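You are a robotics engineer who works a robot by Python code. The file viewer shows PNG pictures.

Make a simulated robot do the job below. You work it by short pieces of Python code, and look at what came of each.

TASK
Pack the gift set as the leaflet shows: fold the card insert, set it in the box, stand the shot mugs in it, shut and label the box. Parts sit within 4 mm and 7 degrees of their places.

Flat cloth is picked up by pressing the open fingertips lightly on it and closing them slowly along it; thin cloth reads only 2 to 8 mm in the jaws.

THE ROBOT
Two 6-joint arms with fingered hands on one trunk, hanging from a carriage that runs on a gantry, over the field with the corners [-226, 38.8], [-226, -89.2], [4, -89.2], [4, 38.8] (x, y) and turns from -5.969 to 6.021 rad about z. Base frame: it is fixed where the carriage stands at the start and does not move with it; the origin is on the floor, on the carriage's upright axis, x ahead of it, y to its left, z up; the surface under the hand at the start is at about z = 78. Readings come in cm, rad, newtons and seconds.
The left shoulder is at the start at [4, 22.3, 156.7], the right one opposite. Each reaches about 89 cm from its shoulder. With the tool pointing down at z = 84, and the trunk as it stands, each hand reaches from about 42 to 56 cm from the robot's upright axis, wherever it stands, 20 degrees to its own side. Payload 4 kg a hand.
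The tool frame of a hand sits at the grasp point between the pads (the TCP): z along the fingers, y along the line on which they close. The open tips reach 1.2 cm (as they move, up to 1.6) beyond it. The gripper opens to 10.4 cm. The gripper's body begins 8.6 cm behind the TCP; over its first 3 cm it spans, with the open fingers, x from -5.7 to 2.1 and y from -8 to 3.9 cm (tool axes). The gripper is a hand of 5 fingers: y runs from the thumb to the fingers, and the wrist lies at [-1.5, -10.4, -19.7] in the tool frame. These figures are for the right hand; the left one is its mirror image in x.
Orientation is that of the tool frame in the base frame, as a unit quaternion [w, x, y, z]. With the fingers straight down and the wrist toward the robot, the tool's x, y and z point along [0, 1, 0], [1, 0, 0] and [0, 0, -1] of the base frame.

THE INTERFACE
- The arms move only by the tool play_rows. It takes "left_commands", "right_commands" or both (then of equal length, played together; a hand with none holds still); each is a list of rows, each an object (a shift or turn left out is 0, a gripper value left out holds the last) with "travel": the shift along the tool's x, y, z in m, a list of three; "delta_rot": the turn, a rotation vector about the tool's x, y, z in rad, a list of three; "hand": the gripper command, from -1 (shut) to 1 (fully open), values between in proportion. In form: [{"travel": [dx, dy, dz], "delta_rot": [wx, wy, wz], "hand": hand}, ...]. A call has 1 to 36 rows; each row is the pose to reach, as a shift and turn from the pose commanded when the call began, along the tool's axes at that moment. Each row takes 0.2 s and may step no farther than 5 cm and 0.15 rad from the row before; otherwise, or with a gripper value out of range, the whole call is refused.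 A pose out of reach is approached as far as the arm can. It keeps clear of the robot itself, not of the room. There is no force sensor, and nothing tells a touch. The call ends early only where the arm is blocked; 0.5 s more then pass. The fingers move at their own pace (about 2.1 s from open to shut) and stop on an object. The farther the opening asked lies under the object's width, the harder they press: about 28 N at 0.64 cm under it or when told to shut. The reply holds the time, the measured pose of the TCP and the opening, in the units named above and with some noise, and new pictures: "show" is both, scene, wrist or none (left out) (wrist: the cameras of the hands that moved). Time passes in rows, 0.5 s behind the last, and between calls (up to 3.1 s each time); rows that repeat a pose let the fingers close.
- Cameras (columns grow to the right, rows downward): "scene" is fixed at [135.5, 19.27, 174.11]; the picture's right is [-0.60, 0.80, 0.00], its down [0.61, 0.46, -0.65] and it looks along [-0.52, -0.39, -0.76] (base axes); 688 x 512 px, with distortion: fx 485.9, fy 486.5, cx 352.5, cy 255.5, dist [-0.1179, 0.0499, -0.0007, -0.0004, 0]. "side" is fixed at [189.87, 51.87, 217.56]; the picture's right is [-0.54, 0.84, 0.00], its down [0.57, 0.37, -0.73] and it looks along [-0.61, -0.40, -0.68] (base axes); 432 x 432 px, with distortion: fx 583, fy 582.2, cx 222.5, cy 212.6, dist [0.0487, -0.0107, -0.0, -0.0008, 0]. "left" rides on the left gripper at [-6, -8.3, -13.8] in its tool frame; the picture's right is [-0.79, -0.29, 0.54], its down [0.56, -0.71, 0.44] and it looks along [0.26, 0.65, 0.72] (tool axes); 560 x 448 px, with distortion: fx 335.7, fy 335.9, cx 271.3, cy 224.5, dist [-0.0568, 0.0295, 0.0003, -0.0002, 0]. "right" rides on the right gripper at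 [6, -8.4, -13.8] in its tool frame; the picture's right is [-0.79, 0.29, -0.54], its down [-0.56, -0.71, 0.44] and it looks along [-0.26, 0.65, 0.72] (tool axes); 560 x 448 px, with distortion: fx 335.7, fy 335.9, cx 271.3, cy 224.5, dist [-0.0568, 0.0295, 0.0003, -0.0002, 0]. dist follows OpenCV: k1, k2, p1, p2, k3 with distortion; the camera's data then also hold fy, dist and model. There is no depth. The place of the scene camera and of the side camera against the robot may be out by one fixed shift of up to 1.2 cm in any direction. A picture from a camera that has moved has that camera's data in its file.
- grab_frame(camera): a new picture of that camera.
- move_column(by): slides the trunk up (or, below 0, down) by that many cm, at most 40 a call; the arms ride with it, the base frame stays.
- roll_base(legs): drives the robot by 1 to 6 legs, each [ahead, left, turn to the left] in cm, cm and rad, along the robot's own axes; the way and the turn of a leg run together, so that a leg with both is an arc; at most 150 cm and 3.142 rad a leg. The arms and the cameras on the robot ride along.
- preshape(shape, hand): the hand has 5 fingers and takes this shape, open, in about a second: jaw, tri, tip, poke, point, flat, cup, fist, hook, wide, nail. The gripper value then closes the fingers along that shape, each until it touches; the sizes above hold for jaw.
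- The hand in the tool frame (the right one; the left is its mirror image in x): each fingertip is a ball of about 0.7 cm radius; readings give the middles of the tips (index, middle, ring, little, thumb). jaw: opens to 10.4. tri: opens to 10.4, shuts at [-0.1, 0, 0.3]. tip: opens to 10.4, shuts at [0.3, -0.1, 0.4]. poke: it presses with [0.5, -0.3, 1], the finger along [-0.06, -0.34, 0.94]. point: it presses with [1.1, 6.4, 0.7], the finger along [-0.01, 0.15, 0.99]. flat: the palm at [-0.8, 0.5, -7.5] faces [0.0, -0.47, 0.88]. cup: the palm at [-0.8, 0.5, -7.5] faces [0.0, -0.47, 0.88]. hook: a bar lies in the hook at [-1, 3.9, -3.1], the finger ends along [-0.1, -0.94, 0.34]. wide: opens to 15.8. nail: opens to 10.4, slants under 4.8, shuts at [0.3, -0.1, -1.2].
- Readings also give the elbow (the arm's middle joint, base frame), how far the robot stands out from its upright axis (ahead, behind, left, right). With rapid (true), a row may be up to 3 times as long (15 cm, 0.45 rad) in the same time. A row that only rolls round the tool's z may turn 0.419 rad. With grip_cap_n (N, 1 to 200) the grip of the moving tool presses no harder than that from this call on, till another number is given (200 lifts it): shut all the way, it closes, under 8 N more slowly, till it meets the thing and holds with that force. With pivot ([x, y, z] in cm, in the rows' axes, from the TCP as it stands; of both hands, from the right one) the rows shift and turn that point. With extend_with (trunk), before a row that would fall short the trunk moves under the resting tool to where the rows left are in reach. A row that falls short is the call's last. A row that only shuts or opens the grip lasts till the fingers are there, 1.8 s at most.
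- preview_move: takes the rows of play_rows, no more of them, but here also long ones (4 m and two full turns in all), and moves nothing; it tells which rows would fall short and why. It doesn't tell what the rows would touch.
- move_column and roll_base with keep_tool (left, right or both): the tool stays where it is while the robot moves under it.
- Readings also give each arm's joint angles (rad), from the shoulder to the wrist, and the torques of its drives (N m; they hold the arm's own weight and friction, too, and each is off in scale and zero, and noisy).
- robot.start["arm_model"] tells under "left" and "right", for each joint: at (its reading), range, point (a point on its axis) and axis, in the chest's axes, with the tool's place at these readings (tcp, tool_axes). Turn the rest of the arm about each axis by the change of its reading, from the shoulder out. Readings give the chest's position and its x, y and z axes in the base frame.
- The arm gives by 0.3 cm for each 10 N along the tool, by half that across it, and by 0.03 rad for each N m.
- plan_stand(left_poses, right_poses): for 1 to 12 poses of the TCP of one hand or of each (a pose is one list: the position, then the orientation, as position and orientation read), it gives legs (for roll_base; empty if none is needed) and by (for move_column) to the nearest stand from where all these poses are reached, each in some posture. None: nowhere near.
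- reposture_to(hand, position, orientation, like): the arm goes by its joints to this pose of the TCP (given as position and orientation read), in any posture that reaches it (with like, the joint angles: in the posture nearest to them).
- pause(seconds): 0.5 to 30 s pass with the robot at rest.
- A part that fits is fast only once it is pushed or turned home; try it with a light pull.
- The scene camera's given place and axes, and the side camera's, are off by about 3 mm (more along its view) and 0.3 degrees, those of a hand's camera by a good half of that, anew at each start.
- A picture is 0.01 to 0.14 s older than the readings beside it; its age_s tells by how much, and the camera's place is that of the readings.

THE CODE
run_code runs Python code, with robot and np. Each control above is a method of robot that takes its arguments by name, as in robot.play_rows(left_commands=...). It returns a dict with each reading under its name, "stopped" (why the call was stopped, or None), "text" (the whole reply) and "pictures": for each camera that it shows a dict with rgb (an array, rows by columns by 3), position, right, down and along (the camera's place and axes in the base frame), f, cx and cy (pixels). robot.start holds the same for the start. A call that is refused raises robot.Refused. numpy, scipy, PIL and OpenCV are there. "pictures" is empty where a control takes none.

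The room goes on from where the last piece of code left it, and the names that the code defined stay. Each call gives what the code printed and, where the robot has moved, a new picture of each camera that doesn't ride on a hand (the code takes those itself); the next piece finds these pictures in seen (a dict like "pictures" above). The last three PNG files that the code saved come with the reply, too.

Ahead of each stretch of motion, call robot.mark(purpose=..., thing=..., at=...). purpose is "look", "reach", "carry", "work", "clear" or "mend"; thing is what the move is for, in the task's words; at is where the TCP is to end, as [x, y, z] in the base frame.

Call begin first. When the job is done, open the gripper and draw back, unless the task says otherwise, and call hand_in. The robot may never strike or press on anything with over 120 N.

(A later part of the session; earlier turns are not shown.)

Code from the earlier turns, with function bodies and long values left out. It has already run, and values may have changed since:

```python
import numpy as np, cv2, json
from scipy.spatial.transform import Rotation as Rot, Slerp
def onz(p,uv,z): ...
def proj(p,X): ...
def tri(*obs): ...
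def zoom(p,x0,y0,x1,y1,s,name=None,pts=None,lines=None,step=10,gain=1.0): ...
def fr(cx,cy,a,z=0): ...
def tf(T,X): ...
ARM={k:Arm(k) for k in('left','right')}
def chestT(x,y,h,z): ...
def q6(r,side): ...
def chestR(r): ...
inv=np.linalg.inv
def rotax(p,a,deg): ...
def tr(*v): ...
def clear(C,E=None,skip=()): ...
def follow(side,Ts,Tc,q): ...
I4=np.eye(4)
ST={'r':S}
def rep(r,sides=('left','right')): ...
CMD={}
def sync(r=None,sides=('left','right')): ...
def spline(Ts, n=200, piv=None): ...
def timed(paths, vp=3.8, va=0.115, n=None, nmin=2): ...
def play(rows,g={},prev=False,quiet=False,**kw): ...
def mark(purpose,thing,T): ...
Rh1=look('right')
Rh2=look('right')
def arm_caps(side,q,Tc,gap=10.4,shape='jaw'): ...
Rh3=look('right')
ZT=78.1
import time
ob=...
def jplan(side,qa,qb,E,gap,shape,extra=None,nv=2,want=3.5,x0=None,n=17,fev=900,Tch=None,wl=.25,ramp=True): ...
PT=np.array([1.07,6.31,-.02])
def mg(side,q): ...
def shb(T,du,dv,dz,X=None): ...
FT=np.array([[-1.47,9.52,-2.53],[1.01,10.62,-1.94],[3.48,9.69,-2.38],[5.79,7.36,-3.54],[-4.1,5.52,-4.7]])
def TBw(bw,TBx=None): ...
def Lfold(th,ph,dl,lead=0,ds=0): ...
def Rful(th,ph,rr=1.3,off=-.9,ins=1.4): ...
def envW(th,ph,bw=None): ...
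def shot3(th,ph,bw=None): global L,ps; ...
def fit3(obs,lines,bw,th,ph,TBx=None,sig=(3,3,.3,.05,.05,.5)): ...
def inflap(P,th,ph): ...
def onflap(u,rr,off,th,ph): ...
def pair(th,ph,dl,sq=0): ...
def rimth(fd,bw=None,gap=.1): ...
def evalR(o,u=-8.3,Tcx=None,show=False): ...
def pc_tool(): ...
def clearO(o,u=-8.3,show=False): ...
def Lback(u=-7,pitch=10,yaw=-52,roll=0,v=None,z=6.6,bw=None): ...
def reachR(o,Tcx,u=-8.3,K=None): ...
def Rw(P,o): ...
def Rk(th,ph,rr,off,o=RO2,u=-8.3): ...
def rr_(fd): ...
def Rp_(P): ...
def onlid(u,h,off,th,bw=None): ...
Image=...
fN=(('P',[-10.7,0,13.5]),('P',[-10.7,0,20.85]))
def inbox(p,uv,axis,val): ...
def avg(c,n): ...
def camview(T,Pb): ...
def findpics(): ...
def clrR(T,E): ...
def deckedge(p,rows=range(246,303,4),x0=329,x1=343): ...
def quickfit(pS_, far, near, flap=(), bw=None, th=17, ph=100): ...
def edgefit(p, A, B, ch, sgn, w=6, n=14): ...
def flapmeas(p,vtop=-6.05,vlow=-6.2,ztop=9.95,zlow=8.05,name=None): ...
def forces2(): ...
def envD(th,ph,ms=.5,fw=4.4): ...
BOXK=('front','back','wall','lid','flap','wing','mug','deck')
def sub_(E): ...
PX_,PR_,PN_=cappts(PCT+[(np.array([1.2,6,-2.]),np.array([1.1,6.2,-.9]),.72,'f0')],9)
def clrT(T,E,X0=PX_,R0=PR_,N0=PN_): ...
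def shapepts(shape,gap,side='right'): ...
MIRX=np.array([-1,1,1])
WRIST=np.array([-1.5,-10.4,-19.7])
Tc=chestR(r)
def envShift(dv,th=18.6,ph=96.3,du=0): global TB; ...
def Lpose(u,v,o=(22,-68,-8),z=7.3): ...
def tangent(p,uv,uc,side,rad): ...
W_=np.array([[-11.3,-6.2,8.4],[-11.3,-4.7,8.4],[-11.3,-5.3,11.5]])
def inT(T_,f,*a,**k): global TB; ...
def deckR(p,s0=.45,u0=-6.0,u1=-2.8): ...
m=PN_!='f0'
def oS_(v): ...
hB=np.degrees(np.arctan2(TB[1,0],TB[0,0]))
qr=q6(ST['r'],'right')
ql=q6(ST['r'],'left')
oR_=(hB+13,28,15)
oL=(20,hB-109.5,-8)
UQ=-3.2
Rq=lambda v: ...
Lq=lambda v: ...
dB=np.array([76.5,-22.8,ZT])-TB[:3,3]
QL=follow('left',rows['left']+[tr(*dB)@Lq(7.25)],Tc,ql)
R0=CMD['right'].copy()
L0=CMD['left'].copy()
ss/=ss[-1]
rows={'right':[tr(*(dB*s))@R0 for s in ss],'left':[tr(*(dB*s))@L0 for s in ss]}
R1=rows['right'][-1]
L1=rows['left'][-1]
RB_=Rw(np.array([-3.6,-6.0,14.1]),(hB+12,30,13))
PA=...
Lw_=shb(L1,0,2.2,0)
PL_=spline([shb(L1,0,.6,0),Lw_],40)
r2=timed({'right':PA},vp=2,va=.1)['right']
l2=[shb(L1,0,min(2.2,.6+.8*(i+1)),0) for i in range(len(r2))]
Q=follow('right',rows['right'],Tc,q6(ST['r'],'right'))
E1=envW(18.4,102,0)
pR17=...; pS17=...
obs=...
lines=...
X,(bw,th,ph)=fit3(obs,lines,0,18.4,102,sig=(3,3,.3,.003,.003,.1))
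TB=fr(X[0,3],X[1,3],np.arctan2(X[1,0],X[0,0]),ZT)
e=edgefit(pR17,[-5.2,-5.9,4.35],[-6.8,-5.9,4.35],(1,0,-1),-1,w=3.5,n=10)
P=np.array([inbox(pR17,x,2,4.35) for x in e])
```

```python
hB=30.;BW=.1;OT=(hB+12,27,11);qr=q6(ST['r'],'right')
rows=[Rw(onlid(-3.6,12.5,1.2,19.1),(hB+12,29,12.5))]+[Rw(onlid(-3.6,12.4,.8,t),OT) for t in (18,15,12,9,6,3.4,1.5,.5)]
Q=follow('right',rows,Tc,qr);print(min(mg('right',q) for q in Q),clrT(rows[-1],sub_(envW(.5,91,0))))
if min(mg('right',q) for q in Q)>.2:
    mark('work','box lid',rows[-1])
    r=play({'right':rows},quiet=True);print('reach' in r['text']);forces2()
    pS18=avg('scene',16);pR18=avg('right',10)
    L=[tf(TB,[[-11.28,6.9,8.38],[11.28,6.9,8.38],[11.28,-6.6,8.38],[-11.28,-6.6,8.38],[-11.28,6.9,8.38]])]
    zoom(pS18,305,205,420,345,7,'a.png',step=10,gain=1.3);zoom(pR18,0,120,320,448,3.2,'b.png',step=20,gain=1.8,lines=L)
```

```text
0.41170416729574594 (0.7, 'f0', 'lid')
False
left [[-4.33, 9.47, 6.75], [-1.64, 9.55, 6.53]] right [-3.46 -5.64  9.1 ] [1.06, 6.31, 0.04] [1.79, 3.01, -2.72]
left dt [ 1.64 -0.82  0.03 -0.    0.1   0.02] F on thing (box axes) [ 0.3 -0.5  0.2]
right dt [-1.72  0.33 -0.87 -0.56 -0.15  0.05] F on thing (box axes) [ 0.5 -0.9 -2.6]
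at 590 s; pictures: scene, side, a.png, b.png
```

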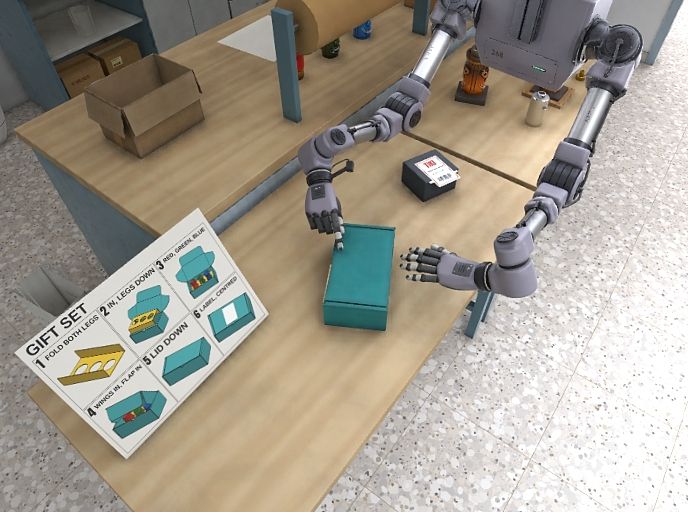

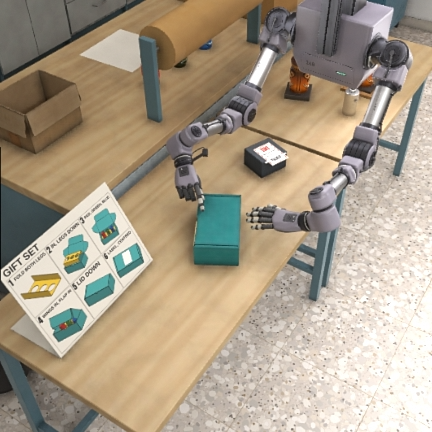

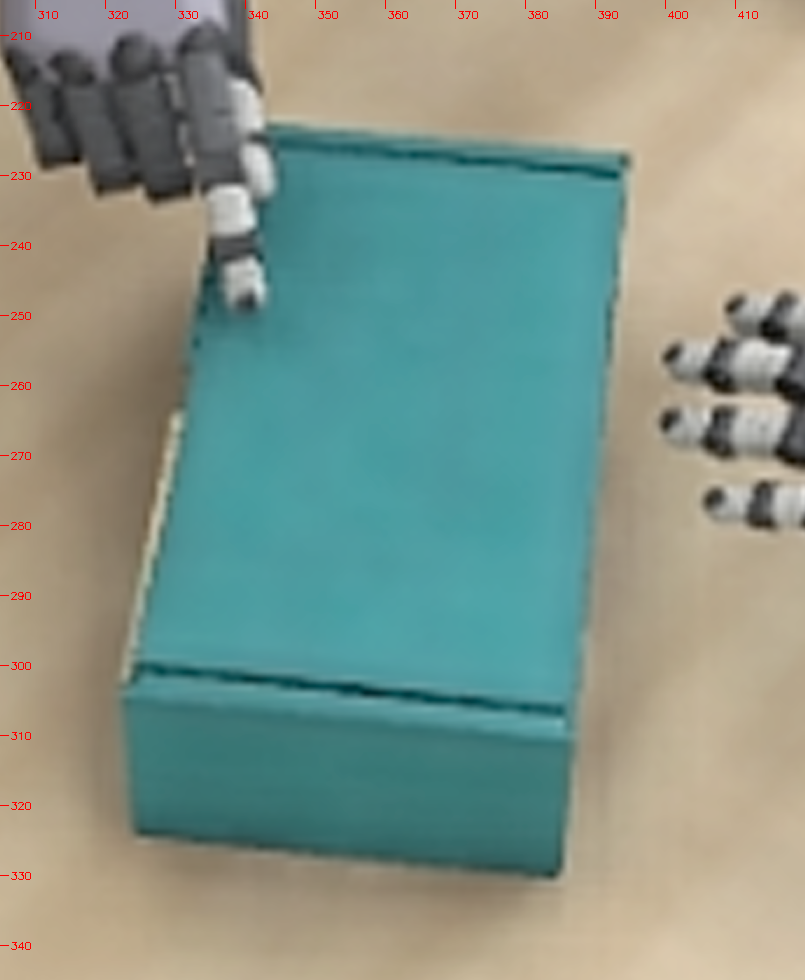

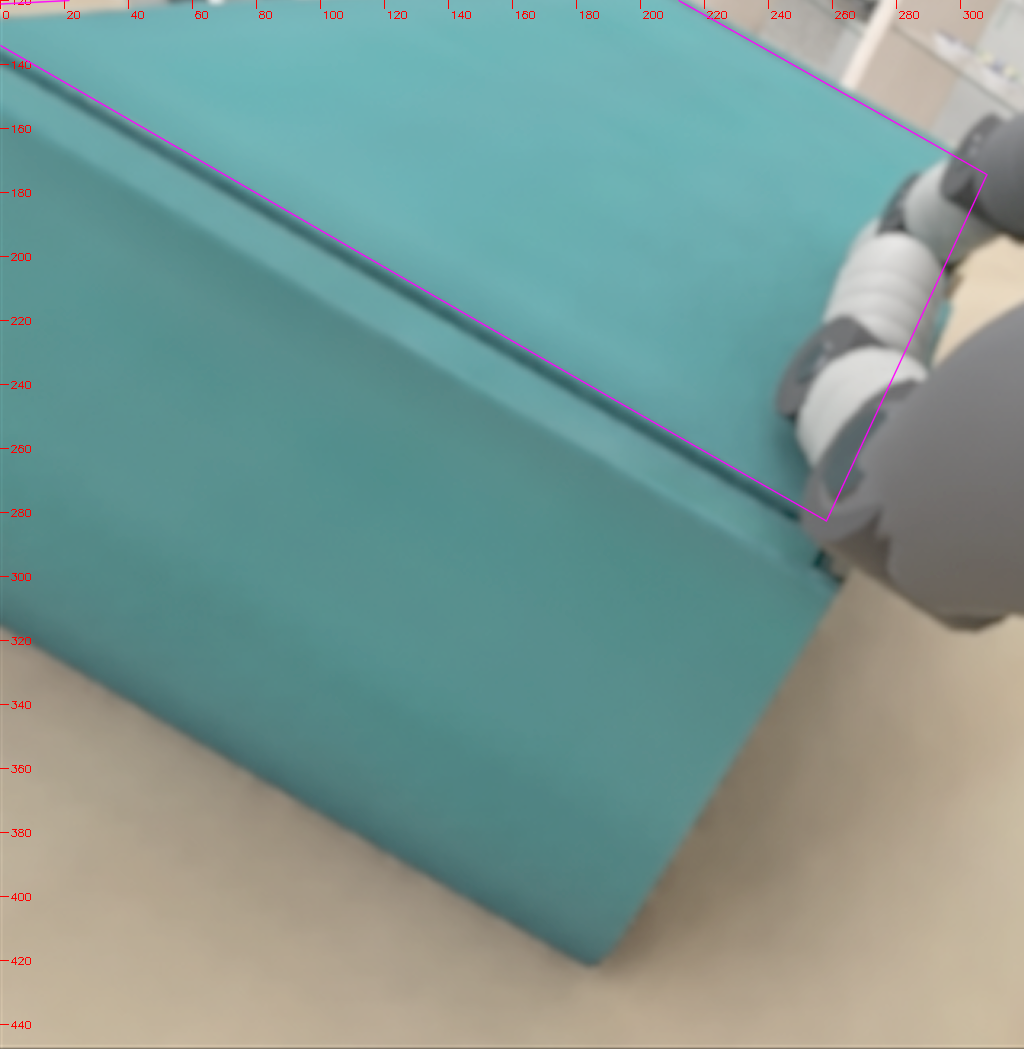

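```python
pS=avg('scene',30);pD=avg('side',30)
Image.fromarray(np.hstack([zoom(pS,395,143,470,208,12,None,step=10,gain=1.1),zoom(pD,238,132,296,184,15,None,step=10,gain=1.1)])).save('a.png')
zoom(pS,195,275,275,365,11,'b.png',step=10)
print([ (n,tf(I4,np.array(p['position'],float)).round(0)) for n,p in (('Rh1',Rh1),('Rh2',Rh2),('Rh3',Rh3))])
zoom(Rh2,150,40,420,260,4,'c.png',step=20)
```

```text
[('Rh1', array([ 95.,  11., 120.])), ('Rh2', array([95., 11., 88.])), ('Rh3', array([95.,  5., 86.]))]
at 590 s; pictures: a.png, b.png, c.png
```

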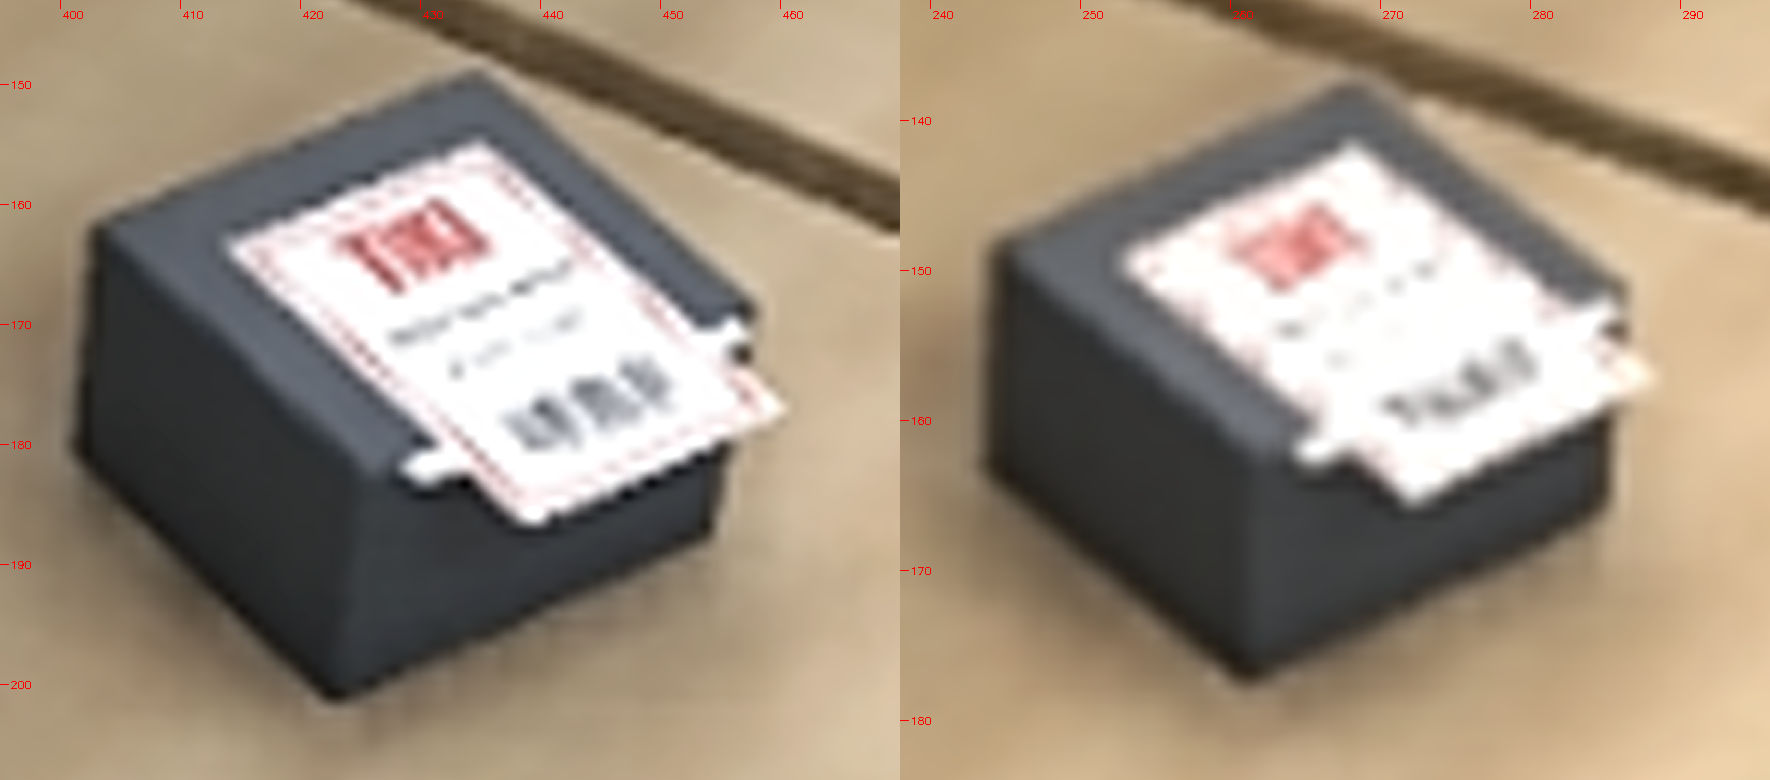

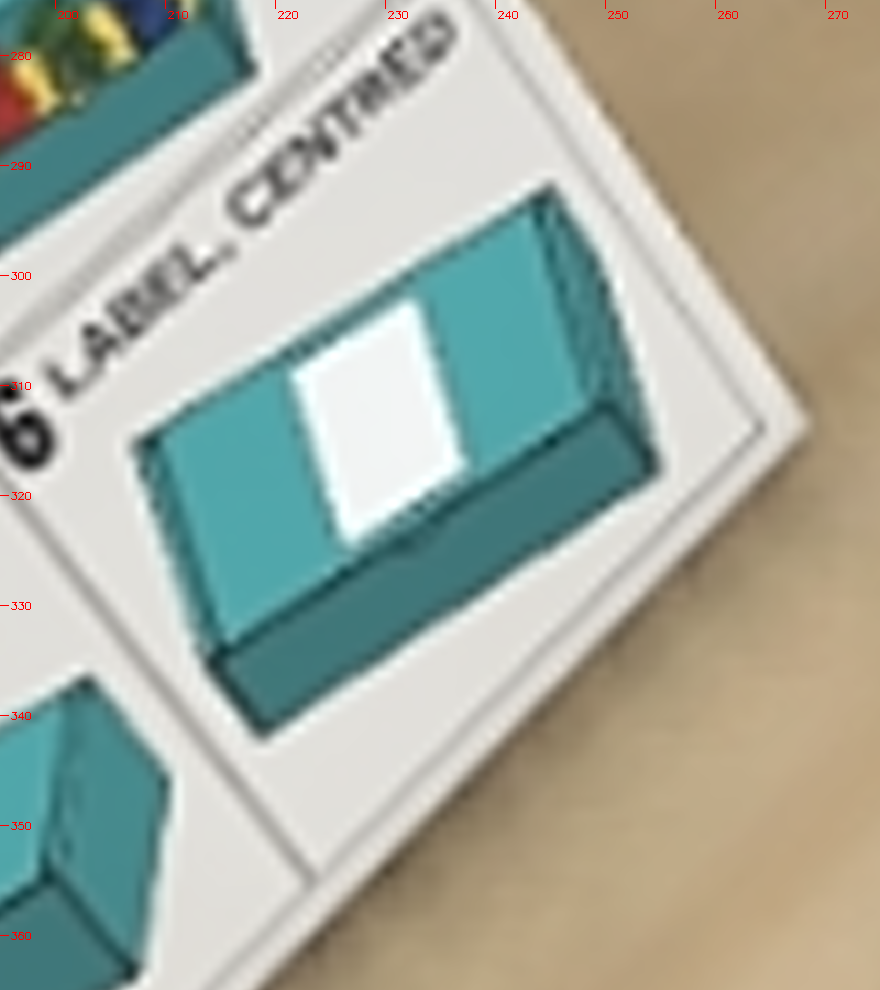

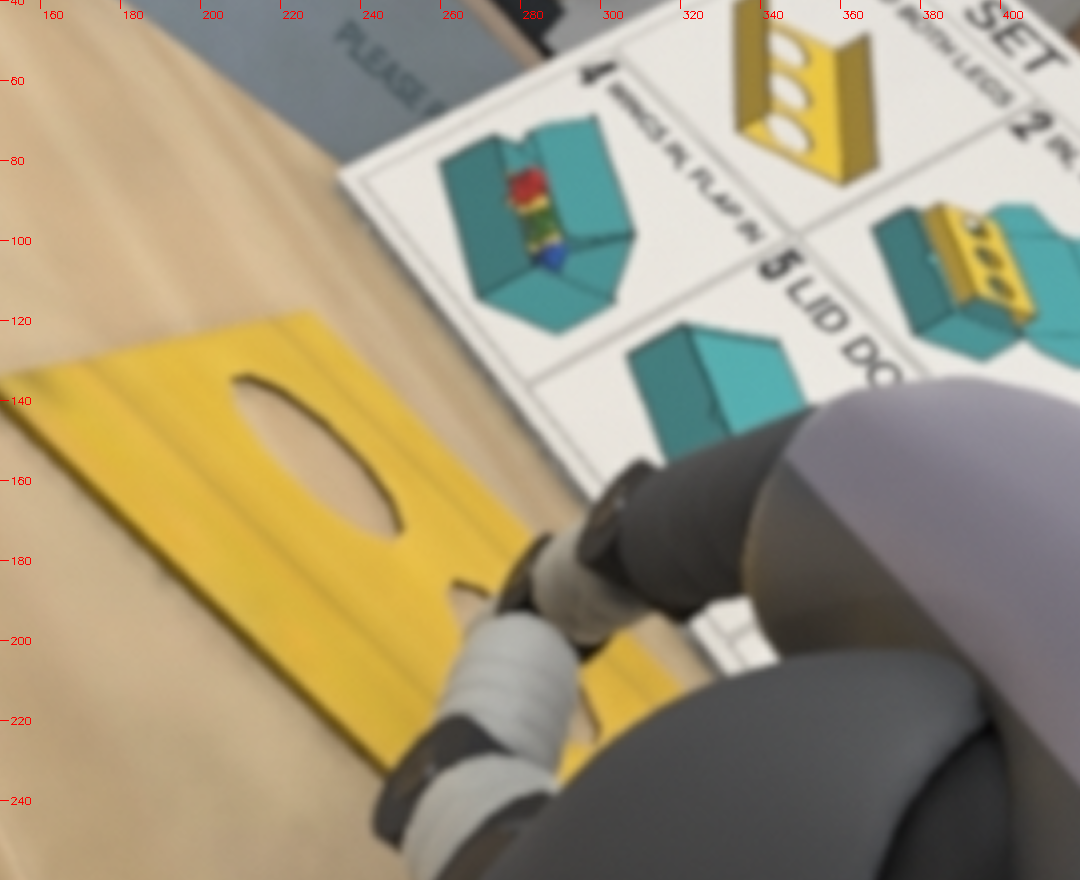

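```python
cS=[(413.3,163.4),(435.4,154.4),(461,177),(439,186.8)];cD=[(252.3,149.4),(268.3,141.2),(288.6,157.2),(272.4,166)]
for a,b in zip(cS,cD):print(np.round(tri((pS,a),(pD,b))[0] if isinstance(tri((pS,a),(pD,b)),tuple) else tri((pS,a),(pD,b)),2),onz(pS,a,86).round(2),onz(pD,b,86).round(2))
print('dispenser bottom',[onz(pS,uv,ZT).round(2) for uv in[(400.8,180.6),(423,201.7),(454.6,187.8)]])
for z in(85.6,86,86.4):print(z,[onz(pS,uv,z).round(2)[:2] for uv in[(402.3,161.8),(425,182.5),(458,168.8),(435,148.7)]])
U=findpics();out=[]
for n,p in U:
    if p['rgb'].shape[1]==560 and 'Kd' not in n:
        try:
            P=np.array([38.6,-20.4,86.]);d=P-np.array(p['position'],float)
            if d@np.array(p['along'],float)>5:
                uv=proj(p,P)
                if -30<uv[0]<590 and -30<uv[1]<478:out.append((n,p));print(n,uv.round(0),np.linalg.norm(d).round(0))
        except Exception as e:pass
if out:Image.fromarray(np.hstack([p['rgb'] for n,p in out[:3]])).save('a.png')
```

```text
[ 36.13 -33.7   84.32] [ 37.91 -32.68  86.  ] [ 38.17 -32.64  86.  ]
[ 37.85 -26.39  92.07] [ 30.51 -29.77  86.  ] [ 30.57 -30.17  86.  ]
[ 36.56 -18.44  87.37] [ 34.85 -19.04  86.  ] [ 35.08 -19.17  86.  ]
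[ 39.15 -23.27  83.02] [ 42.11 -21.86  86.  ] [ 42.7  -21.62  86.  ]
dispenser bottom [array([ 38.23, -36.01,  78.1 ]), array([ 42.03, -25.97,  78.1 ]), array([ 31.28, -21.63,  78.1 ])]
85.6 [array([ 38.76, -35.8 ]), array([ 42.49, -25.99]), array([ 31.77, -21.59]), array([ 27.75, -31.46])]
86 [array([ 39.2 , -35.55]), array([ 42.91, -25.79]), array([ 32.24, -21.41]), array([ 28.24, -31.23])]
86.4 [array([ 39.64, -35.31]), array([ 43.34, -25.59]), array([ 32.71, -21.22]), array([ 28.73, -31.  ])]
ob[7][0] [481. 165.] 44.0
Llid [155. 272.] 57.0
at 590 s; pictures: a.png
```

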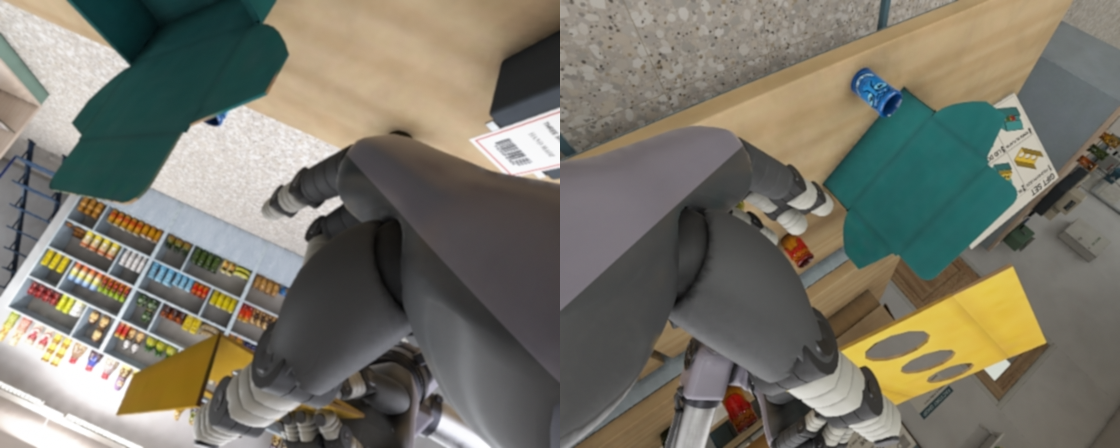

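```python
pH=ob[7][0];print(np.round(pH['position'],1));zoom(pH,455,30,560,200,6,'a.png',step=10,gain=1.0)
```

```text
[ 56.5 -50.7 112.3]
at 590 s; pictures: a.png
```

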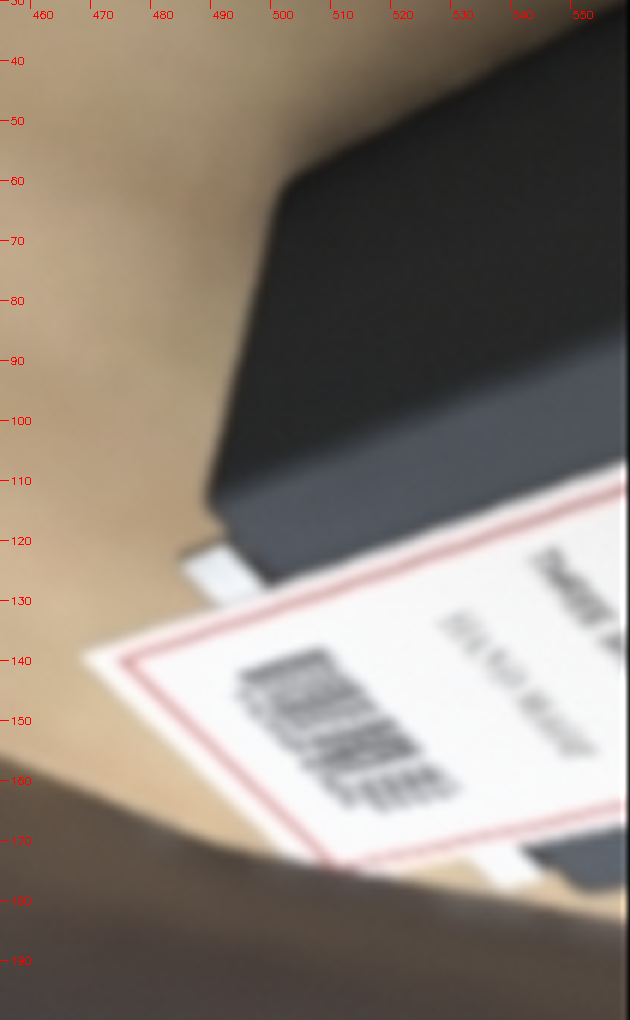

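```python
for nm,a,b in[('label corner',(439,186.8),(468.3,139)),('bottom',(423,201.7),(502,60.5)),('top',(425,182.5),(489,114)),('plate',(430,184),(484.8,123.5)),('plate2',(457.3,171),(539,178.5))]:print(nm,tri((pS,a),(pH,b)))
print('bottom by hand cam',onz(pH,(502,60.5),ZT))
for z in(85.2,85.5):
    C4=np.array([onz(pS,a,z) for a in cS]);print(z,C4.round(2).tolist(),[round(np.linalg.norm(C4[i]-C4[(i+1)%4]),2) for i in range(4)],C4.mean(0).round(2),np.degrees(np.arctan2(*((C4[2]+C4[3]-C4[0]-C4[1])[[1,0]]))))
    print('  hand cam',[onz(pH,a,z).round(2).tolist() for a in[(468.3,139),(560,106.5),(502,172.5),(484.8,123.5),(539,178.5),(493,120.3),(560,167.5)]])
```

```text
label corner (array([ 41.61, -22.18,  85.3 ]), [array([-0.4,  0.5]), array([0.6, 1.5])])
bottom (array([ 42.21, -26.07,  77.94]), [array([-0.6,  0.6]), array([0.7, 2.4])])
top (array([ 42.34, -26.16,  85.27]), [array([-0.3,  0.4]), array([0.5, 1.4])])
plate (array([ 41.8 , -24.82,  85.1 ]), [array([-0.2,  0.3]), array([0.3, 0.9])])
plate2 (array([ 32.53, -21.39,  85.34]), [array([-0.1,  0.2]), array([0.2, 0.5])])
bottom by hand cam [ 42.51 -26.37  78.1 ]
85.2 [[37.02, -33.15, 85.2], [29.55, -30.22, 85.2], [33.94, -19.39, 85.2], [41.26, -22.23, 85.2]] [np.float64(8.03), np.float64(11.69), np.float64(7.86), np.float64(11.72)] [ 35.44 -26.25  85.2 ] 68.35341979451205
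  hand cam [[41.74, -22.24, 85.2], [38.71, -29.85, 85.2], [35.68, -19.76, 85.2], [41.94, -24.99, 85.2], [32.48, -21.3, 85.2], [41.66, -25.75, 85.2], [32.59, -23.88, 85.2]]
85.5 [[37.35, -32.98, 85.5], [29.91, -30.05, 85.5], [34.28, -19.26, 85.5], [41.58, -22.09, 85.5]] [np.float64(8.0), np.float64(11.65), np.float64(7.83), np.float64(11.68)] [ 35.78 -26.09  85.5 ] 68.35341979451205
  hand cam [[41.91, -22.55, 85.5], [38.9, -30.08, 85.5], [35.92, -20.1, 85.5], [42.11, -25.28, 85.5], [32.75, -21.62, 85.5], [41.82, -26.02, 85.5], [32.86, -24.17, 85.5]]
at 590 s; pictures: none, as the robot has not moved
```

```python
LABH=68.35;LABC=np.array([35.55,-26.2,85.3]);LL,LWd=11.5,7.7
def up_(pos,h,t,rl=0):
    # palm up: tool y down, tool z at heading h, tilted down by t
    a,b=np.radians(h),np.radians(t);z=np.array([np.cos(a)*np.cos(b),np.sin(a)*np.cos(b),-np.sin(b)]);y=np.array([-np.cos(a)*np.sin(b),-np.sin(a)*np.sin(b),-np.cos(b)]);T=np.eye(4);T[:3,:3]=np.c_[np.cross(y,z),y,z]@Rot.from_euler('z',rl,degrees=True).as_matrix();T[:3,3]=pos;return T
dl=np.array([np.cos(np.radians(LABH)),np.sin(np.radians(LABH)),0]);PG=LABC+dl*(LL/2-.65)
TLID=TB@tr(0,.15,8.38)
def both(beta):
    Tg=up_(PG,LABH-180+beta,0);Tlab=fr(*LABC[:2],np.radians(LABH),LABC[2]);G=inv(Tlab)@Tg
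    Tp=TLID@rotax([0,0,0],[0,0,1],90)@rotax([-LL/2,0,0],[0,1,0],-13)@G;return Tg,Tp
SE=[np.array(s) for s in[(.5,.2,1.4,1.2,-1.6,1.9),(.5,.2,1.4,-1.9,1.6,-1.2),(.5,.2,1.4,1.8,-1.6,1.5),(.5,.2,1.4,1.2,-1.6,-2.9)]]
def solve(side,T,Tx,seeds):
    o=[]
    for s in seeds:
        q,e=ARM[side].ik(inv(Tx)@T,s.copy(),it=60)
        if e<.05:o.append((mg(side,q),q))
    return max(o,key=lambda x:x[0]) if o else None
E2=envW(0,90,0);EO2={k:v for k,v in E2.items() if not k.startswith(BOXK+('printer',))}
for beta in(0,12):
  Tg,Tp=both(beta);print('beta',beta,tf(Tg,WRIST*MIRX).round(1),tf(Tp,WRIST*MIRX).round(1),tf(inv(TB),Tp[:3,3]).round(2))
  for x,y,h in[(3.6,-18.3,-2.7),(3.6,-12,-2.7),(3.6,-6,-2.7),(3.6,0,-2.7),(3.6,-6,-15),(3.6,-6,10),(3.6,5,-15),(3.6,8,-2.7)]:
    for z in(119.9,128):
      Tx=chestT(x,y,np.radians(h),z);a=solve('left',Tg,Tx,SE[:1]);b=solve('left',Tp,Tx,SE[:1])
      f=lambda s:None if s is None else (round(s[0],2),s[1].round(2).tolist(),clear(arm_caps('left',s[1],Tx,0,'jaw')[:6],EO2)[0][:2])
      print(' ',y,h,z,f(a),f(b))
```

```text
beta 0 [43.3 -2.6 95.7] [ 64.3  -4.7 103.5] [ 0.    4.97 10.82]
  -18.3 -2.7 119.9 None (-0.1, [0.74, -0.23, 1.22, 0.35, -1.5, 2.32], (13.8, 'elbow'))
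  -18.3 -2.7 128 None (-0.03, [0.71, -0.21, 1.03, 0.38, -1.3, 2.22], (20.4, 'elbow'))
  -12 -2.7 119.9 None (-0.45, [0.78, -0.35, 1.11, 0.24, -1.42, 2.35], (15.4, 'elbow'))
  -12 -2.7 128 None (-0.35, [0.76, -0.32, 0.9, 0.29, -1.2, 2.27], (20.6, 'wristB'))
  -6 -2.7 119.9 None None
  -6 -2.7 128 None (-0.6, [0.84, -0.4, 0.7, 0.23, -1.06, 2.32], (20.6, 'wristB'))
  0 -2.7 119.9 None None
  0 -2.7 128 None None
  -6 -15 119.9 None (-0.12, [0.69, -0.24, 1.3, 0.24, -1.44, 2.49], (12.5, 'elbow'))
  -6 -15 128 None (-0.05, [0.64, -0.22, 1.12, 0.27, -1.23, 2.42], (19.3, 'elbow'))
  -6 10 119.9 None None
  -6 10 128 None None
  5 -15 119.9 None (-0.6, [0.84, -0.4, 0.94, 0.09, -1.22, 2.57], (17.9, 'elbow'))
  5 -15 128 None (-0.5, [0.85, -0.37, 0.68, 0.15, -0.97, 2.51], (20.6, 'wristB'))
  8 -2.7 119.9 None None
  8 -2.7 128 None None
beta 12 [39.3 -1.8 95.7] [ 61.2  -7.4 103.3] [ 0.    4.97 10.82]
  -18.3 -2.7 119.9 None (-0.37, [0.65, -0.32, 1.32, 0.13, -1.41, 2.47], (12.3, 'elbow'))
  -18.3 -2.7 128 (-0.34, [-0.11, -0.31, 1.97, 0.65, -1.93, 1.65], (11.5, 'elbow')) (-0.27, [0.61, -0.29, 1.15, 0.17, -1.2, 2.41], (19.0, 'elbow'))
  -12 -2.7 119.9 None None
  -12 -2.7 128 None (-0.59, [0.65, -0.4, 1.01, 0.06, -1.1, 2.47], (20.3, 'elbow'))
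  -6 -2.7 119.9 None None
  -6 -2.7 128 None None
  0 -2.7 119.9 None None
  0 -2.7 128 None None
  -6 -15 119.9 None (-0.41, [0.62, -0.34, 1.35, -0.01, -1.34, 2.65], (11.8, 'elbow'))
  -6 -15 128 None (-0.31, [0.57, -0.3, 1.18, 0.03, -1.12, 2.62], (18.4, 'elbow'))
  -6 10 119.9 None None
  -6 10 128 None None
  5 -15 119.9 None None
  5 -15 128 None None
  8 -2.7 119.9 None None
  8 -2.7 128 None None
at 590 s; pictures: none, as the robot has not moved
```

```python
res_=[];t0=time.time();sL=np.array([.3,0,1.6,.7,-1.7,1.9])
for beta in(0,10,20,30):
  Tg,Tp=both(beta)
  for x in(3.7,-2,-8):
    for y in(-30,-24,-18,-12,-6,0):
      for h in(-30,-22,-14,-6,2):
        for z in(120,128,136):
          Tx=chestT(x,y,np.radians(h),z);b=solve('left',Tp,Tx,[np.array([.7,0,1.2,.5,-1.4,2.3])])
          if b is None or b[0]<.1:continue
          a=solve('left',Tg,Tx,[sL])
          if a is None or a[0]<.05:continue
          c=max([(solve('right',Rw(np.array([0,-4,9.1]),o),Tx,[np.array([.8,.1,1,1,-1.2,-.8])]) or (-1,None))+(o,) for o in[(10,35,0),(25,35,10),(0,45,0)]],key=lambda x:x[0])
          res_.append((min(a[0],b[0],c[0]),beta,x,y,h,z,a,b,c))
print(time.time()-t0,len(res_));res_.sort(key=lambda x:-x[0])
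for beta in(0,10,20,30):
    for o in [o for o in res_ if o[1]==beta][:5]:print(np.round(o[0],2),o[1:6],o[6][1].round(2),o[7][1].round(2),None if o[8][1] is None else o[8][1].round(2),o[8][2])
```

```text
54.33826565742493 338
0.09 (0, 3.7, -24, 2, 136) [ 0.06 -0.16  1.55  0.73 -1.92  1.35] [ 0.88 -0.16  0.47  0.55 -1.01  1.95] [ 0.57 -0.1   0.78  1.2  -0.38 -1.2 ] (25, 35, 10)
0.04 (0, 3.7, -30, 2, 136) [ 0.06 -0.    1.56  0.89 -1.93  1.36] [ 0.87 -0.06  0.5   0.63 -1.08  1.88] [ 0.63 -0.19  0.65  1.27 -0.29 -1.33] (25, 35, 10)
-0.24 (0, 3.7, -18, -14, 128) [-0.12 -0.05  2.02  0.92 -1.89  1.75] [ 0.54 -0.01  1.33  0.49 -1.37  2.37] [ 0.71 -0.28  0.74  0.93 -0.56 -1.07] (25, 35, 10)
-0.39 (0, 3.7, -30, -6, 128) [-0.08  0.23  1.96  1.21 -1.89  1.71] [ 0.62  0.08  1.21  0.64 -1.42  2.2 ] [ 0.54 -0.33  0.69 -2.72  0.02  2.42] (10, 35, 0)
-0.46 (0, 3.7, -24, -6, 136) [-0.04 -0.02  1.68  0.9  -1.83  1.46] [ 0.66 -0.03  0.89  0.57 -1.16  2.09] [ 0.64 -0.35  0.56  0.84  0.04 -1.13] (10, 35, 0)
0.04 (10, 3.7, -30, 2, 136) [-0.04  0.02  1.68  0.95 -1.8   1.49] [ 0.68 -0.11  0.83  0.47 -1.05  2.13] [ 0.63 -0.19  0.65  1.27 -0.29 -1.33] (25, 35, 10)
-0.06 (10, -2, -30, 2, 128) [ 0.11  0.03  1.77  1.01 -1.94  1.69] [ 0.93 -0.11  0.62  0.47 -1.08  2.16] [ 0.78 -0.22  0.62  0.88 -0.31 -0.91] (25, 35, 10)
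-0.24 (10, 3.7, -18, -14, 128) [-0.22 -0.07  2.11  0.87 -1.76  1.83] [ 0.48 -0.08  1.41  0.3  -1.29  2.51] [ 0.71 -0.28  0.74  0.93 -0.56 -1.07] (25, 35, 10)
-0.25 (10, -2, -18, -14, 120) [-0.02  0.01  2.17  1.   -1.88  2.08] [ 0.71 -0.04  1.28  0.33 -1.38  2.55] [ 1.02 -0.28  0.41  0.98 -0.5  -1.05] (25, 35, 10)
-0.26 (10, 3.7, -24, -6, 128) [-0.15 -0.    2.05  0.97 -1.84  1.78] [ 0.55 -0.11  1.3   0.35 -1.3   2.39] [ 0.57 -0.29  0.96  0.71 -0.52 -0.84] (25, 35, 10)
-0.24 (20, 3.7, -18, -14, 128) [-0.31 -0.13  2.18  0.79 -1.64  1.88] [ 0.43 -0.16  1.43  0.09 -1.19  2.66] [ 0.71 -0.28  0.74  0.93 -0.56 -1.07] (25, 35, 10)
-0.25 (20, -2, -18, -14, 120) [-0.11 -0.06  2.26  0.87 -1.79  2.14] [ 0.66 -0.12  1.33  0.13 -1.31  2.7 ] [ 1.02 -0.28  0.41  0.98 -0.5  -1.05] (25, 35, 10)
-0.28 (20, -2, -24, -6, 120) [-0.04  0.02  2.2   1.   -1.85  2.1 ] [ 0.72 -0.15  1.22  0.18 -1.29  2.58] [ 0.78 -0.29  0.83  0.6  -0.54 -0.67] (25, 35, 10)
-0.39 (20, 3.7, -30, -6, 128) [-0.29  0.28  2.14  1.17 -1.55  1.91] [ 0.47 -0.05  1.41  0.3  -1.25  2.52] [ 0.54 -0.33  0.69 -2.72  0.02  2.42] (10, 35, 0)
-0.46 (20, 3.7, -24, -6, 136) [-0.23 -0.02  1.87  0.91 -1.55  1.66] [ 0.49 -0.16  1.11  0.21 -0.97  2.48] [ 0.64 -0.35  0.56  0.84  0.04 -1.13] (10, 35, 0)
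-0.39 (30, 3.7, -30, -6, 128) [-0.39  0.25  2.21  1.08 -1.41  2.  ] [ 0.43 -0.13  1.43  0.09 -1.15  2.67] [ 0.54 -0.33  0.69 -2.72  0.02  2.42] (10, 35, 0)
-0.53 (30, 3.7, -24, -14, 128) [-0.47  0.11  2.27  0.92 -1.36  2.04] [ 0.36 -0.11  1.52  0.01 -1.15  2.81] [ 0.72 -0.38  0.67  0.87 -0.46 -1.07] (25, 35, 10)
-0.56 (30, -2, -30, -6, 120) [-0.19  0.33  2.29  1.15 -1.52  2.25] [ 0.65 -0.1   1.32  0.1  -1.26  2.71] [ 0.83 -0.39  0.69  0.51 -0.42 -0.63] (25, 35, 10)
-1 (30, 3.7, -30, -14, 128) [-0.56  0.47  2.27  1.16 -1.09  2.09] [ 0.32  0.04  1.58  0.16 -1.18  2.81] None (10, 35, 0)
-1 (30, 3.7, -30, -14, 136) [-0.49  0.33  2.01  1.17 -1.11  1.84] [ 0.3   0.04  1.36  0.18 -0.93  2.76] None (10, 35, 0)
at 590 s; pictures: none, as the robot has not moved
```

```python
t0=time.time();RO_=[(42,27,10),(52,27,10),(60,25,5),(35,30,10),(50,35,0)];sR=np.array([.8,.1,1,1,-1.2,-.8]);pl=[]
for beta in(0,8):
  Tg,Tp=both(beta);Tp2=Tp@tr(0,0,-6)
  for y in(-34,-30,-26,-22,-18.3):
    for h in(-6,-2.7,2,6,10):
      for z in(119.9,125):
        Tx=chestT(3.7,y,np.radians(h),z);b=solve('left',Tp,Tx,[np.array([.7,0,1.2,.5,-1.4,2.3])])
        if b is None or b[0]<.15:continue
        c=[max([(solve('right',Rw(np.array([0,v,9.1]),o),Tx,[sR]) or (-1,None))+(o,) for o in RO_],key=lambda x:x[0]) for v in(-4.3,4.6)]
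        pl.append((min(b[0],c[0][0],c[1][0]+.1),beta,y,h,z,b,c))
pl.sort(key=lambda x:-x[0])
for o in pl[:12]:print(round(o[0],2),o[1:5],o[5][1].round(2),[(round(c[0],2),c[2],None if c[1] is None else c[1].round(2).tolist()) for c in o[6]])
pk=[]
for beta in(0,8):
  Tg,Tp=both(beta)
  for x in(3.7,-2,-8):
    for y in(-24,-18,-12,-6,0):
      for h in(-36,-28,-20,-12,-4):
        for z in(119.9,125,132):
          Tx=chestT(x,y,np.radians(h),z);a=follow('left',[Tg,Tg@tr(0,0,-6),Tg@tr(0,-5,-4)],Tx,sL)
          if a is None:continue
          mm=min(mg('left',q) for q in a)
          if mm>.15:pk.append((mm,beta,x,y,h,z,a[0],min(clear(arm_caps('left',q,Tx,0,'jaw')[:6],EO2)[0] for q in a)))
pk.sort(key=lambda x:-x[0]);print(time.time()-t0)
for o in pk[:25]:print(round(o[0],2),o[1:6],o[6].round(2),o[7])
```

```text
0.07 (0, -22, -6, 125) [ 0.65 -0.09  1.25  0.47 -1.45  2.29] [(0.17, (42, 27, 10), [0.82, -0.14, 0.76, 0.88, -0.92, -0.97]), (-0.03, (60, 25, 5), [0.95, -0.21, 0.56, 0.92, -1.06, -1.25])]
0.07 (8, -22, -6, 125) [ 0.59 -0.14  1.33  0.33 -1.38  2.4 ] [(0.17, (42, 27, 10), [0.82, -0.14, 0.76, 0.88, -0.92, -0.97]), (-0.03, (60, 25, 5), [0.95, -0.21, 0.56, 0.92, -1.06, -1.25])]
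0.03 (0, -30, 2, 125) [ 0.76 -0.08  1.07  0.53 -1.45  2.14] [(0.31, (52, 27, 10), [0.86, -0.09, 0.7, 0.96, -0.97, -1.04]), (-0.07, (60, 25, 5), [0.79, -0.22, 0.85, 0.78, -1.04, -1.05])]
0.03 (8, -30, 2, 125) [ 0.68 -0.13  1.19  0.42 -1.39  2.27] [(0.31, (52, 27, 10), [0.86, -0.09, 0.7, 0.96, -0.97, -1.04]), (-0.07, (60, 25, 5), [0.79, -0.22, 0.85, 0.78, -1.04, -1.05])]
0.01 (0, -34, 6, 125) [ 0.84 -0.08  0.91  0.56 -1.43  2.05] [(0.33, (60, 25, 5), [0.96, -0.06, 0.55, 0.98, -0.99, -1.2]), (-0.09, (60, 25, 5), [0.75, -0.23, 0.91, 0.74, -1.0, -0.99])]
0.01 (8, -34, 6, 125) [ 0.74 -0.12  1.08  0.46 -1.38  2.19] [(0.33, (60, 25, 5), [0.96, -0.06, 0.55, 0.98, -0.99, -1.2]), (-0.09, (60, 25, 5), [0.75, -0.23, 0.91, 0.74, -1.0, -0.99])]
0.01 (0, -26, -2.7, 125) [ 0.68 -0.07  1.19  0.51 -1.46  2.23] [(0.3, (50, 35, 0), [0.83, -0.1, 0.68, 1.13, -0.86, -1.37]), (-0.09, (60, 25, 5), [0.86, -0.23, 0.71, 0.84, -1.05, -1.15])]
0.01 (8, -26, -2.7, 125) [ 0.62 -0.12  1.29  0.38 -1.39  2.34] [(0.3, (50, 35, 0), [0.83, -0.1, 0.68, 1.13, -0.86, -1.37]), (-0.09, (60, 25, 5), [0.86, -0.23, 0.71, 0.84, -1.05, -1.15])]
-0.01 (0, -22, -6, 119.9) [ 0.68 -0.09  1.35  0.46 -1.57  2.35] [(0.3, (52, 27, 10), [1.04, -0.1, 0.53, 1.01, -1.07, -1.12]), (-0.11, (60, 25, 5), [0.87, -0.24, 0.85, 0.81, -1.2, -1.05])]
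-0.04 (0, -30, 2, 119.9) [ 0.78 -0.09  1.18  0.52 -1.57  2.22] [(0.32, (60, 25, 5), [0.96, -0.08, 0.7, 0.92, -1.12, -1.09]), (-0.14, (60, 25, 5), [0.77, -0.25, 1.03, 0.7, -1.15, -0.92])]
-0.04 (8, -30, 2, 119.9) [ 0.71 -0.14  1.3   0.4  -1.51  2.33] [(0.32, (60, 25, 5), [0.96, -0.08, 0.7, 0.92, -1.12, -1.09]), (-0.14, (60, 25, 5), [0.77, -0.25, 1.03, 0.7, -1.15, -0.92])]
-0.05 (0, -34, 6, 119.9) [ 0.85 -0.09  1.05  0.55 -1.55  2.14] [(0.32, (60, 25, 5), [0.88, -0.08, 0.85, 0.86, -1.12, -0.99]), (-0.15, (60, 25, 5), [0.74, -0.25, 1.07, 0.66, -1.12, -0.86])]
13.766244649887085
0.65 (0, -8, -24, -36, 132) [-0.33  0.78  1.8   1.67 -1.15  1.69] (12.6, 'wristB', 'table')
0.6 (0, -8, -18, -36, 132) [-0.21  0.58  1.81  1.46 -1.27  1.81] (12.7, 'wristB', 'table')
0.6 (0, -8, -12, -36, 132) [-0.09  0.38  1.79  1.26 -1.38  1.86] (12.7, 'wristB', 'table')
0.6 (8, -8, -24, -28, 132) [-0.2   0.57  1.81  1.44 -1.27  1.81] (12.7, 'wristB', 'table')
0.57 (0, -8, -24, -28, 132) [-0.11  0.55  1.73  1.46 -1.43  1.71] (12.6, 'wristB', 'table')
0.57 (8, -8, -18, -28, 132) [-0.11  0.37  1.81  1.24 -1.38  1.87] (12.7, 'wristB', 'table')
0.56 (0, -8, -6, -36, 132) [ 0.02  0.21  1.72  1.09 -1.45  1.87] (12.7, 'wristB', 'table')
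0.55 (8, -8, -12, -28, 132) [-0.02  0.18  1.77  1.06 -1.45  1.88] (12.7, 'wristB', 'table')
0.55 (8, -8, -24, -36, 132) [-0.42  0.81  1.88  1.66 -0.96  1.79] (12.7, 'wristB', 'table')
0.54 (8, -8, -6, -36, 132) [-0.06  0.18  1.8   1.02 -1.34  1.98] (12.7, 'wristB', 'table')
0.53 (0, -8, -24, -28, 125) [-0.15  0.71  1.94  1.57 -1.38  1.89] (12.7, 'wristB', 'table')
0.51 (0, -2, -24, -28, 132) [-0.29  0.55  1.92  1.43 -1.35  1.75] (12.7, 'wristB', 'table')
0.5 (8, -8, -18, -36, 132) [-0.29  0.59  1.89  1.41 -1.11  1.92] (12.7, 'wristB', 'table')
0.5 (8, -8, -12, -36, 132) [-0.17  0.37  1.87  1.2  -1.25  1.97] (12.7, 'wristB', 'table')
0.5 (0, -8, -18, -28, 132) [-0.02  0.36  1.73  1.28 -1.51  1.77] (12.7, 'wristB', 'table')
0.49 (8, -8, -24, -20, 132) [-0.02  0.35  1.73  1.26 -1.52  1.77] (12.7, 'wristB', 'table')
0.48 (0, -2, -18, -28, 132) [-0.19  0.33  1.91  1.23 -1.48  1.81] (12.7, 'wristB', 'table')
0.48 (8, -2, -24, -20, 132) [-0.2   0.35  1.91  1.24 -1.47  1.8 ] (12.7, 'wristB', 'table')
0.48 (0, -8, -18, -28, 125) [-0.04  0.46  1.94  1.36 -1.53  1.97] (12.5, 'elbow', 'table')
0.47 (0, -2, -24, -36, 132) [-0.5   0.79  1.97  1.62 -1.02  1.73] (12.6, 'wristB', 'table')
0.47 (8, -8, -24, -20, 125) [-0.03  0.45  1.94  1.35 -1.54  1.97] (10.6, 'elbow', 'table')
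0.46 (0, -2, -6, -36, 132) [-0.13  0.11  1.89  1.   -1.46  1.89] (12.7, 'wristB', 'table')
0.46 (0, -8, -6, -36, 125) [ 0.02  0.26  1.93  1.13 -1.53  2.07] (11.8, 'elbow', 'table')
0.45 (0, -8, 0, -36, 132) [ 0.12  0.05  1.62  0.94 -1.48  1.86] (12.7, 'wristB', 'table')
0.44 (8, -2, -18, -20, 132) [-0.13  0.13  1.89  1.04 -1.56  1.81] (12.7, 'wristB', 'table')
at 590 s; pictures: none, as the robot has not moved
```

```python
r=ST['r'];qr=q6(r,'right');ql=q6(r,'left');Tc=chestR(r);ZC=125.
TA_=chestT(-8,-22,np.radians(-15),ZC);TB_=chestT(3.7,-23,np.radians(-5.5),ZC);Tc5=tr(0,0,ZC-Tc[2,3])@Tc
Tg,Tp=both(0);Tpre=Tg@tr(0,0,-5.5);Trdy=Tg@tr(0,-5,-11)
QA=follow('left',[Tg,Tpre,Trdy],TA_,sL);print(QA.round(2),[round(mg('left',q),2) for q in QA])
QB=follow('left',[Tp,Tp@tr(0,0,-5),tr(0,0,3)@Tp],TB_,np.array([.7,0,1.2,.5,-1.4,2.3]));print(QB.round(2))
qLr=QA[2];print('ready now',(Tc@ARM['left'].fk(qLr))[:3,3],clear(arm_caps('left',qLr,Tc,10.4,'jaw'),E2),clear(arm_caps('left',qLr,Tc5,10.4,'jaw'),E2))
for o in[(42,27,10),(36,30,10),(48,27,10)]:
    Q=follow('right',[Rw(np.array([0,-4.3,9.1]),o),Rw(np.array([-1,-7.5,13]),o),Rw(np.array([-2,-8,19]),o)],TB_,sR);print(o,None if Q is None else Q.round(2).tolist())
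    if Q is not None:
        q=Q[-1];print('   tip now',tf(inv(TB),tf(Tc@ARM['right'].fk(q),PT)).round(1),'at A',tf(TA_@ARM['right'].fk(q),PT).round(1),clear(arm_caps('right',q,TA_,0,'tip'),E2))
```

```text
[[ 0.17  0.2   1.77  1.19 -1.84  1.83]
 [ 0.19  0.36  1.7   1.33 -1.81  1.78]
 [ 0.24  0.55  1.71  1.54 -1.81  1.84]] [0.16, 0.2, 0.2]
[[ 0.65 -0.08  1.25  0.48 -1.45  2.28]
 [ 0.57  0.01  1.43  0.56 -1.55  2.31]
 [ 0.67 -0.08  1.31  0.47 -1.52  2.32]]
ready now [49.66  2.8  85.23] [(1.2, 'f0', 'table'), (24.8, 'f2', 'printer'), (27.0, 'f0', 'back')] [(5.8, 'f1', 'table'), (24.8, 'f2', 'printer'), (27.0, 'f0', 'back')]
(42, 27, 10) [[0.81, -0.15, 0.79, 0.86, -0.91, -0.95], [0.82, -0.11, 0.89, 0.85, -1.01, -0.87], [0.8, -0.1, 1.11, 0.77, -1.15, -0.71]]
   tip now [ 2.4 -0.8 13.9] at A [ 64.8 -42.1  97.1] [(2.3, 'wristB', 'roll'), (6.1, 'wristB', 'post'), (11.1, 'upper', 'tiki')]
(36, 30, 10) [[0.69, -0.19, 0.95, 0.78, -0.82, -0.85], [0.71, -0.14, 1.04, 0.77, -0.92, -0.77], [0.7, -0.14, 1.24, 0.68, -1.06, -0.62]]
   tip now [ 2.4 -0.8 13.9] at A [ 64.8 -42.1  97.1] [(3.2, 'wristB', 'roll'), (8.0, 'wristB', 'post'), (10.5, 'upper', 'tiki')]
(48, 27, 10) None
at 590 s; pictures: none, as the robot has not moved
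```

```python
mark('clear','box lid',tr(0,0,5)@CMD['right'])
r=rep(robot.move_column(by=5));sync();Tc=chestR(r);qr=q6(r,'right');ql=q6(r,'left')
pS19=avg('scene',16);pR19=avg('right',10)
L=[tf(TB,[[-11.28,6.9,8.38],[11.28,6.9,8.38],[11.28,-6.6,8.38],[-11.28,-6.6,8.38],[-11.28,6.9,8.38]])]
zoom(pS19,305,205,420,345,7,'a.png',step=10,gain=1.3);zoom(pR19,0,120,320,448,3.2,'b.png',step=20,gain=1.8,lines=L)
ZC=Tc[2,3];TA_=chestT(-8,-17,np.radians(-18),ZC);TB_=chestT(3.7,-23,np.radians(-5),ZC)
Trdy=Tg@tr(0,-4,-10);QA=follow('left',[Tg,Tpre,Trdy,Tg@tr(0,-4,-3)],TA_,sL);print(QA.round(2),[round(mg('left',q),2) for q in QA]);qLr=QA[2]
Q=follow('right',[Rw(np.array([0,-4.3,9.1]),(44,27,10)),Rw(np.array([-3,-8,17]),(38,29,10))],TB_,sR);qRw=Q[-1];print(Q.round(2),tf(inv(TB),tf(Tc@ARM['right'].fk(qRw),PT)).round(1),clear(arm_caps('right',qRw,TA_,0,'tip'),E2),tf(inv(TB),tf(CMD['right'],PT)).round(1))
QS=jplan('left',ql,qLr,E2,10.4,'flat',nv=1,want=4,fev=300)
```

```text
t 591.1 stopped None base [3.75, -18.36, -0.049] chest [3.35, -18.37, 124.81]
left [64.74, -8.04, 84.43] [0.178, 0.978, 0.095, -0.053] gap 9.62 q [ 0.72  0.09  1.05  1.06 -1.61 -1.19]
right [72.43, -33.64, 89.17] [0.011, 0.415, 0.875, 0.249] gap 0.0 q [ 0.66  0.03  1.22  0.89 -1.14 -0.73]
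[[ 0.16  0.13  1.8   1.1  -1.83  1.87]
 [ 0.17  0.29  1.75  1.26 -1.78  1.84]
 [ 0.2   0.46  1.78  1.45 -1.77  1.91]
 [ 0.19  0.25  1.88  1.26 -1.84  1.98]] [0.18, 0.22, 0.24, 0.17]
[[ 0.84 -0.13  0.74  0.9  -0.94 -0.99]
 [ 0.69 -0.11  1.23  0.74 -1.08 -0.67]] [ 0.7 -1.4 17. ] [(3.8, 'wristB', 'roll'), (8.8, 'wristB', 'post'), (9.1, 'upper', 'tiki')] [-3.6 -5.6 14.1]
cost 5.982135910450512 [ 0.17 -0.    0.11  0.05  0.   -0.01]
[-3. 19.  6.] [ 0.7  0.1  1.1  1.1 -1.6 -1.2] 6.4 (3.4, 'f2', 'back')
[-2. 19.  9.] [ 0.7  0.1  1.1  1.1 -1.6 -1. ] 7.0 (5.5, 'f2', 'lid')
[-2. 20. 12.] [ 0.7  0.1  1.2  1.1 -1.6 -0.8] 7.5 (7.6, 'f2', 'lid')
[-2. 20. 14.] [ 0.7  0.2  1.3  1.2 -1.6 -0.6] 7.9 (9.4, 'f2', 'lid')
[-3. 21. 16.] [ 0.7  0.2  1.3  1.2 -1.6 -0.4] 8.3 (10.9, 'f2', 'back')
[-3. 21. 18.] [ 0.7  0.2  1.4  1.2 -1.7 -0.2] 8.7 (12.0, 'f2', 'lid')
[-4. 22. 20.] [ 0.7  0.2  1.4  1.2 -1.7 -0. ] 9.0 (12.9, 'f2', 'lid')
[-4. 23. 21.] [ 0.7  0.2  1.5  1.3 -1.7  0.1] 9.2 (13.6, 'f2', 'lid')
[-5. 23. 22.] [ 0.6  0.3  1.5  1.3 -1.7  0.3] 9.4 (14.2, 'f2', 'lid')
[-5. 24. 22.] [ 0.6  0.3  1.6  1.3 -1.7  0.5] 9.5 (14.5, 'f1', 'lid')
[-6. 25. 22.] [ 0.6  0.3  1.6  1.3 -1.7  0.7] 9.6 (14.5, 'f1', 'back')
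[-7. 26. 22.] [ 0.5  0.3  1.6  1.4 -1.7  0.9] 9.7 (13.2, 'f3', 'table')
[-7. 27. 20.] [ 0.5  0.4  1.7  1.4 -1.7  1.1] 9.7 (11.0, 'f2', 'table')
[-9. 28. 19.] [ 0.4  0.4  1.7  1.4 -1.7  1.3] 9.7 (8.3, 'f2', 'table')
[-10.  29.  16.] [ 0.3  0.4  1.7  1.4 -1.8  1.5] 9.6 (5.5, 'f2', 'table')
[-11.  31.  14.] [ 0.3  0.4  1.8  1.4 -1.8  1.7] 9.6 (2.6, 'f1', 'table')
[-12.  33.  11.] [ 0.2  0.5  1.8  1.4 -1.8  1.9] 9.5 (-0.1, 'f1', 'table')
rows 22.33040504855078
at 591 s; pictures: scene, side, a.png, b.png
```

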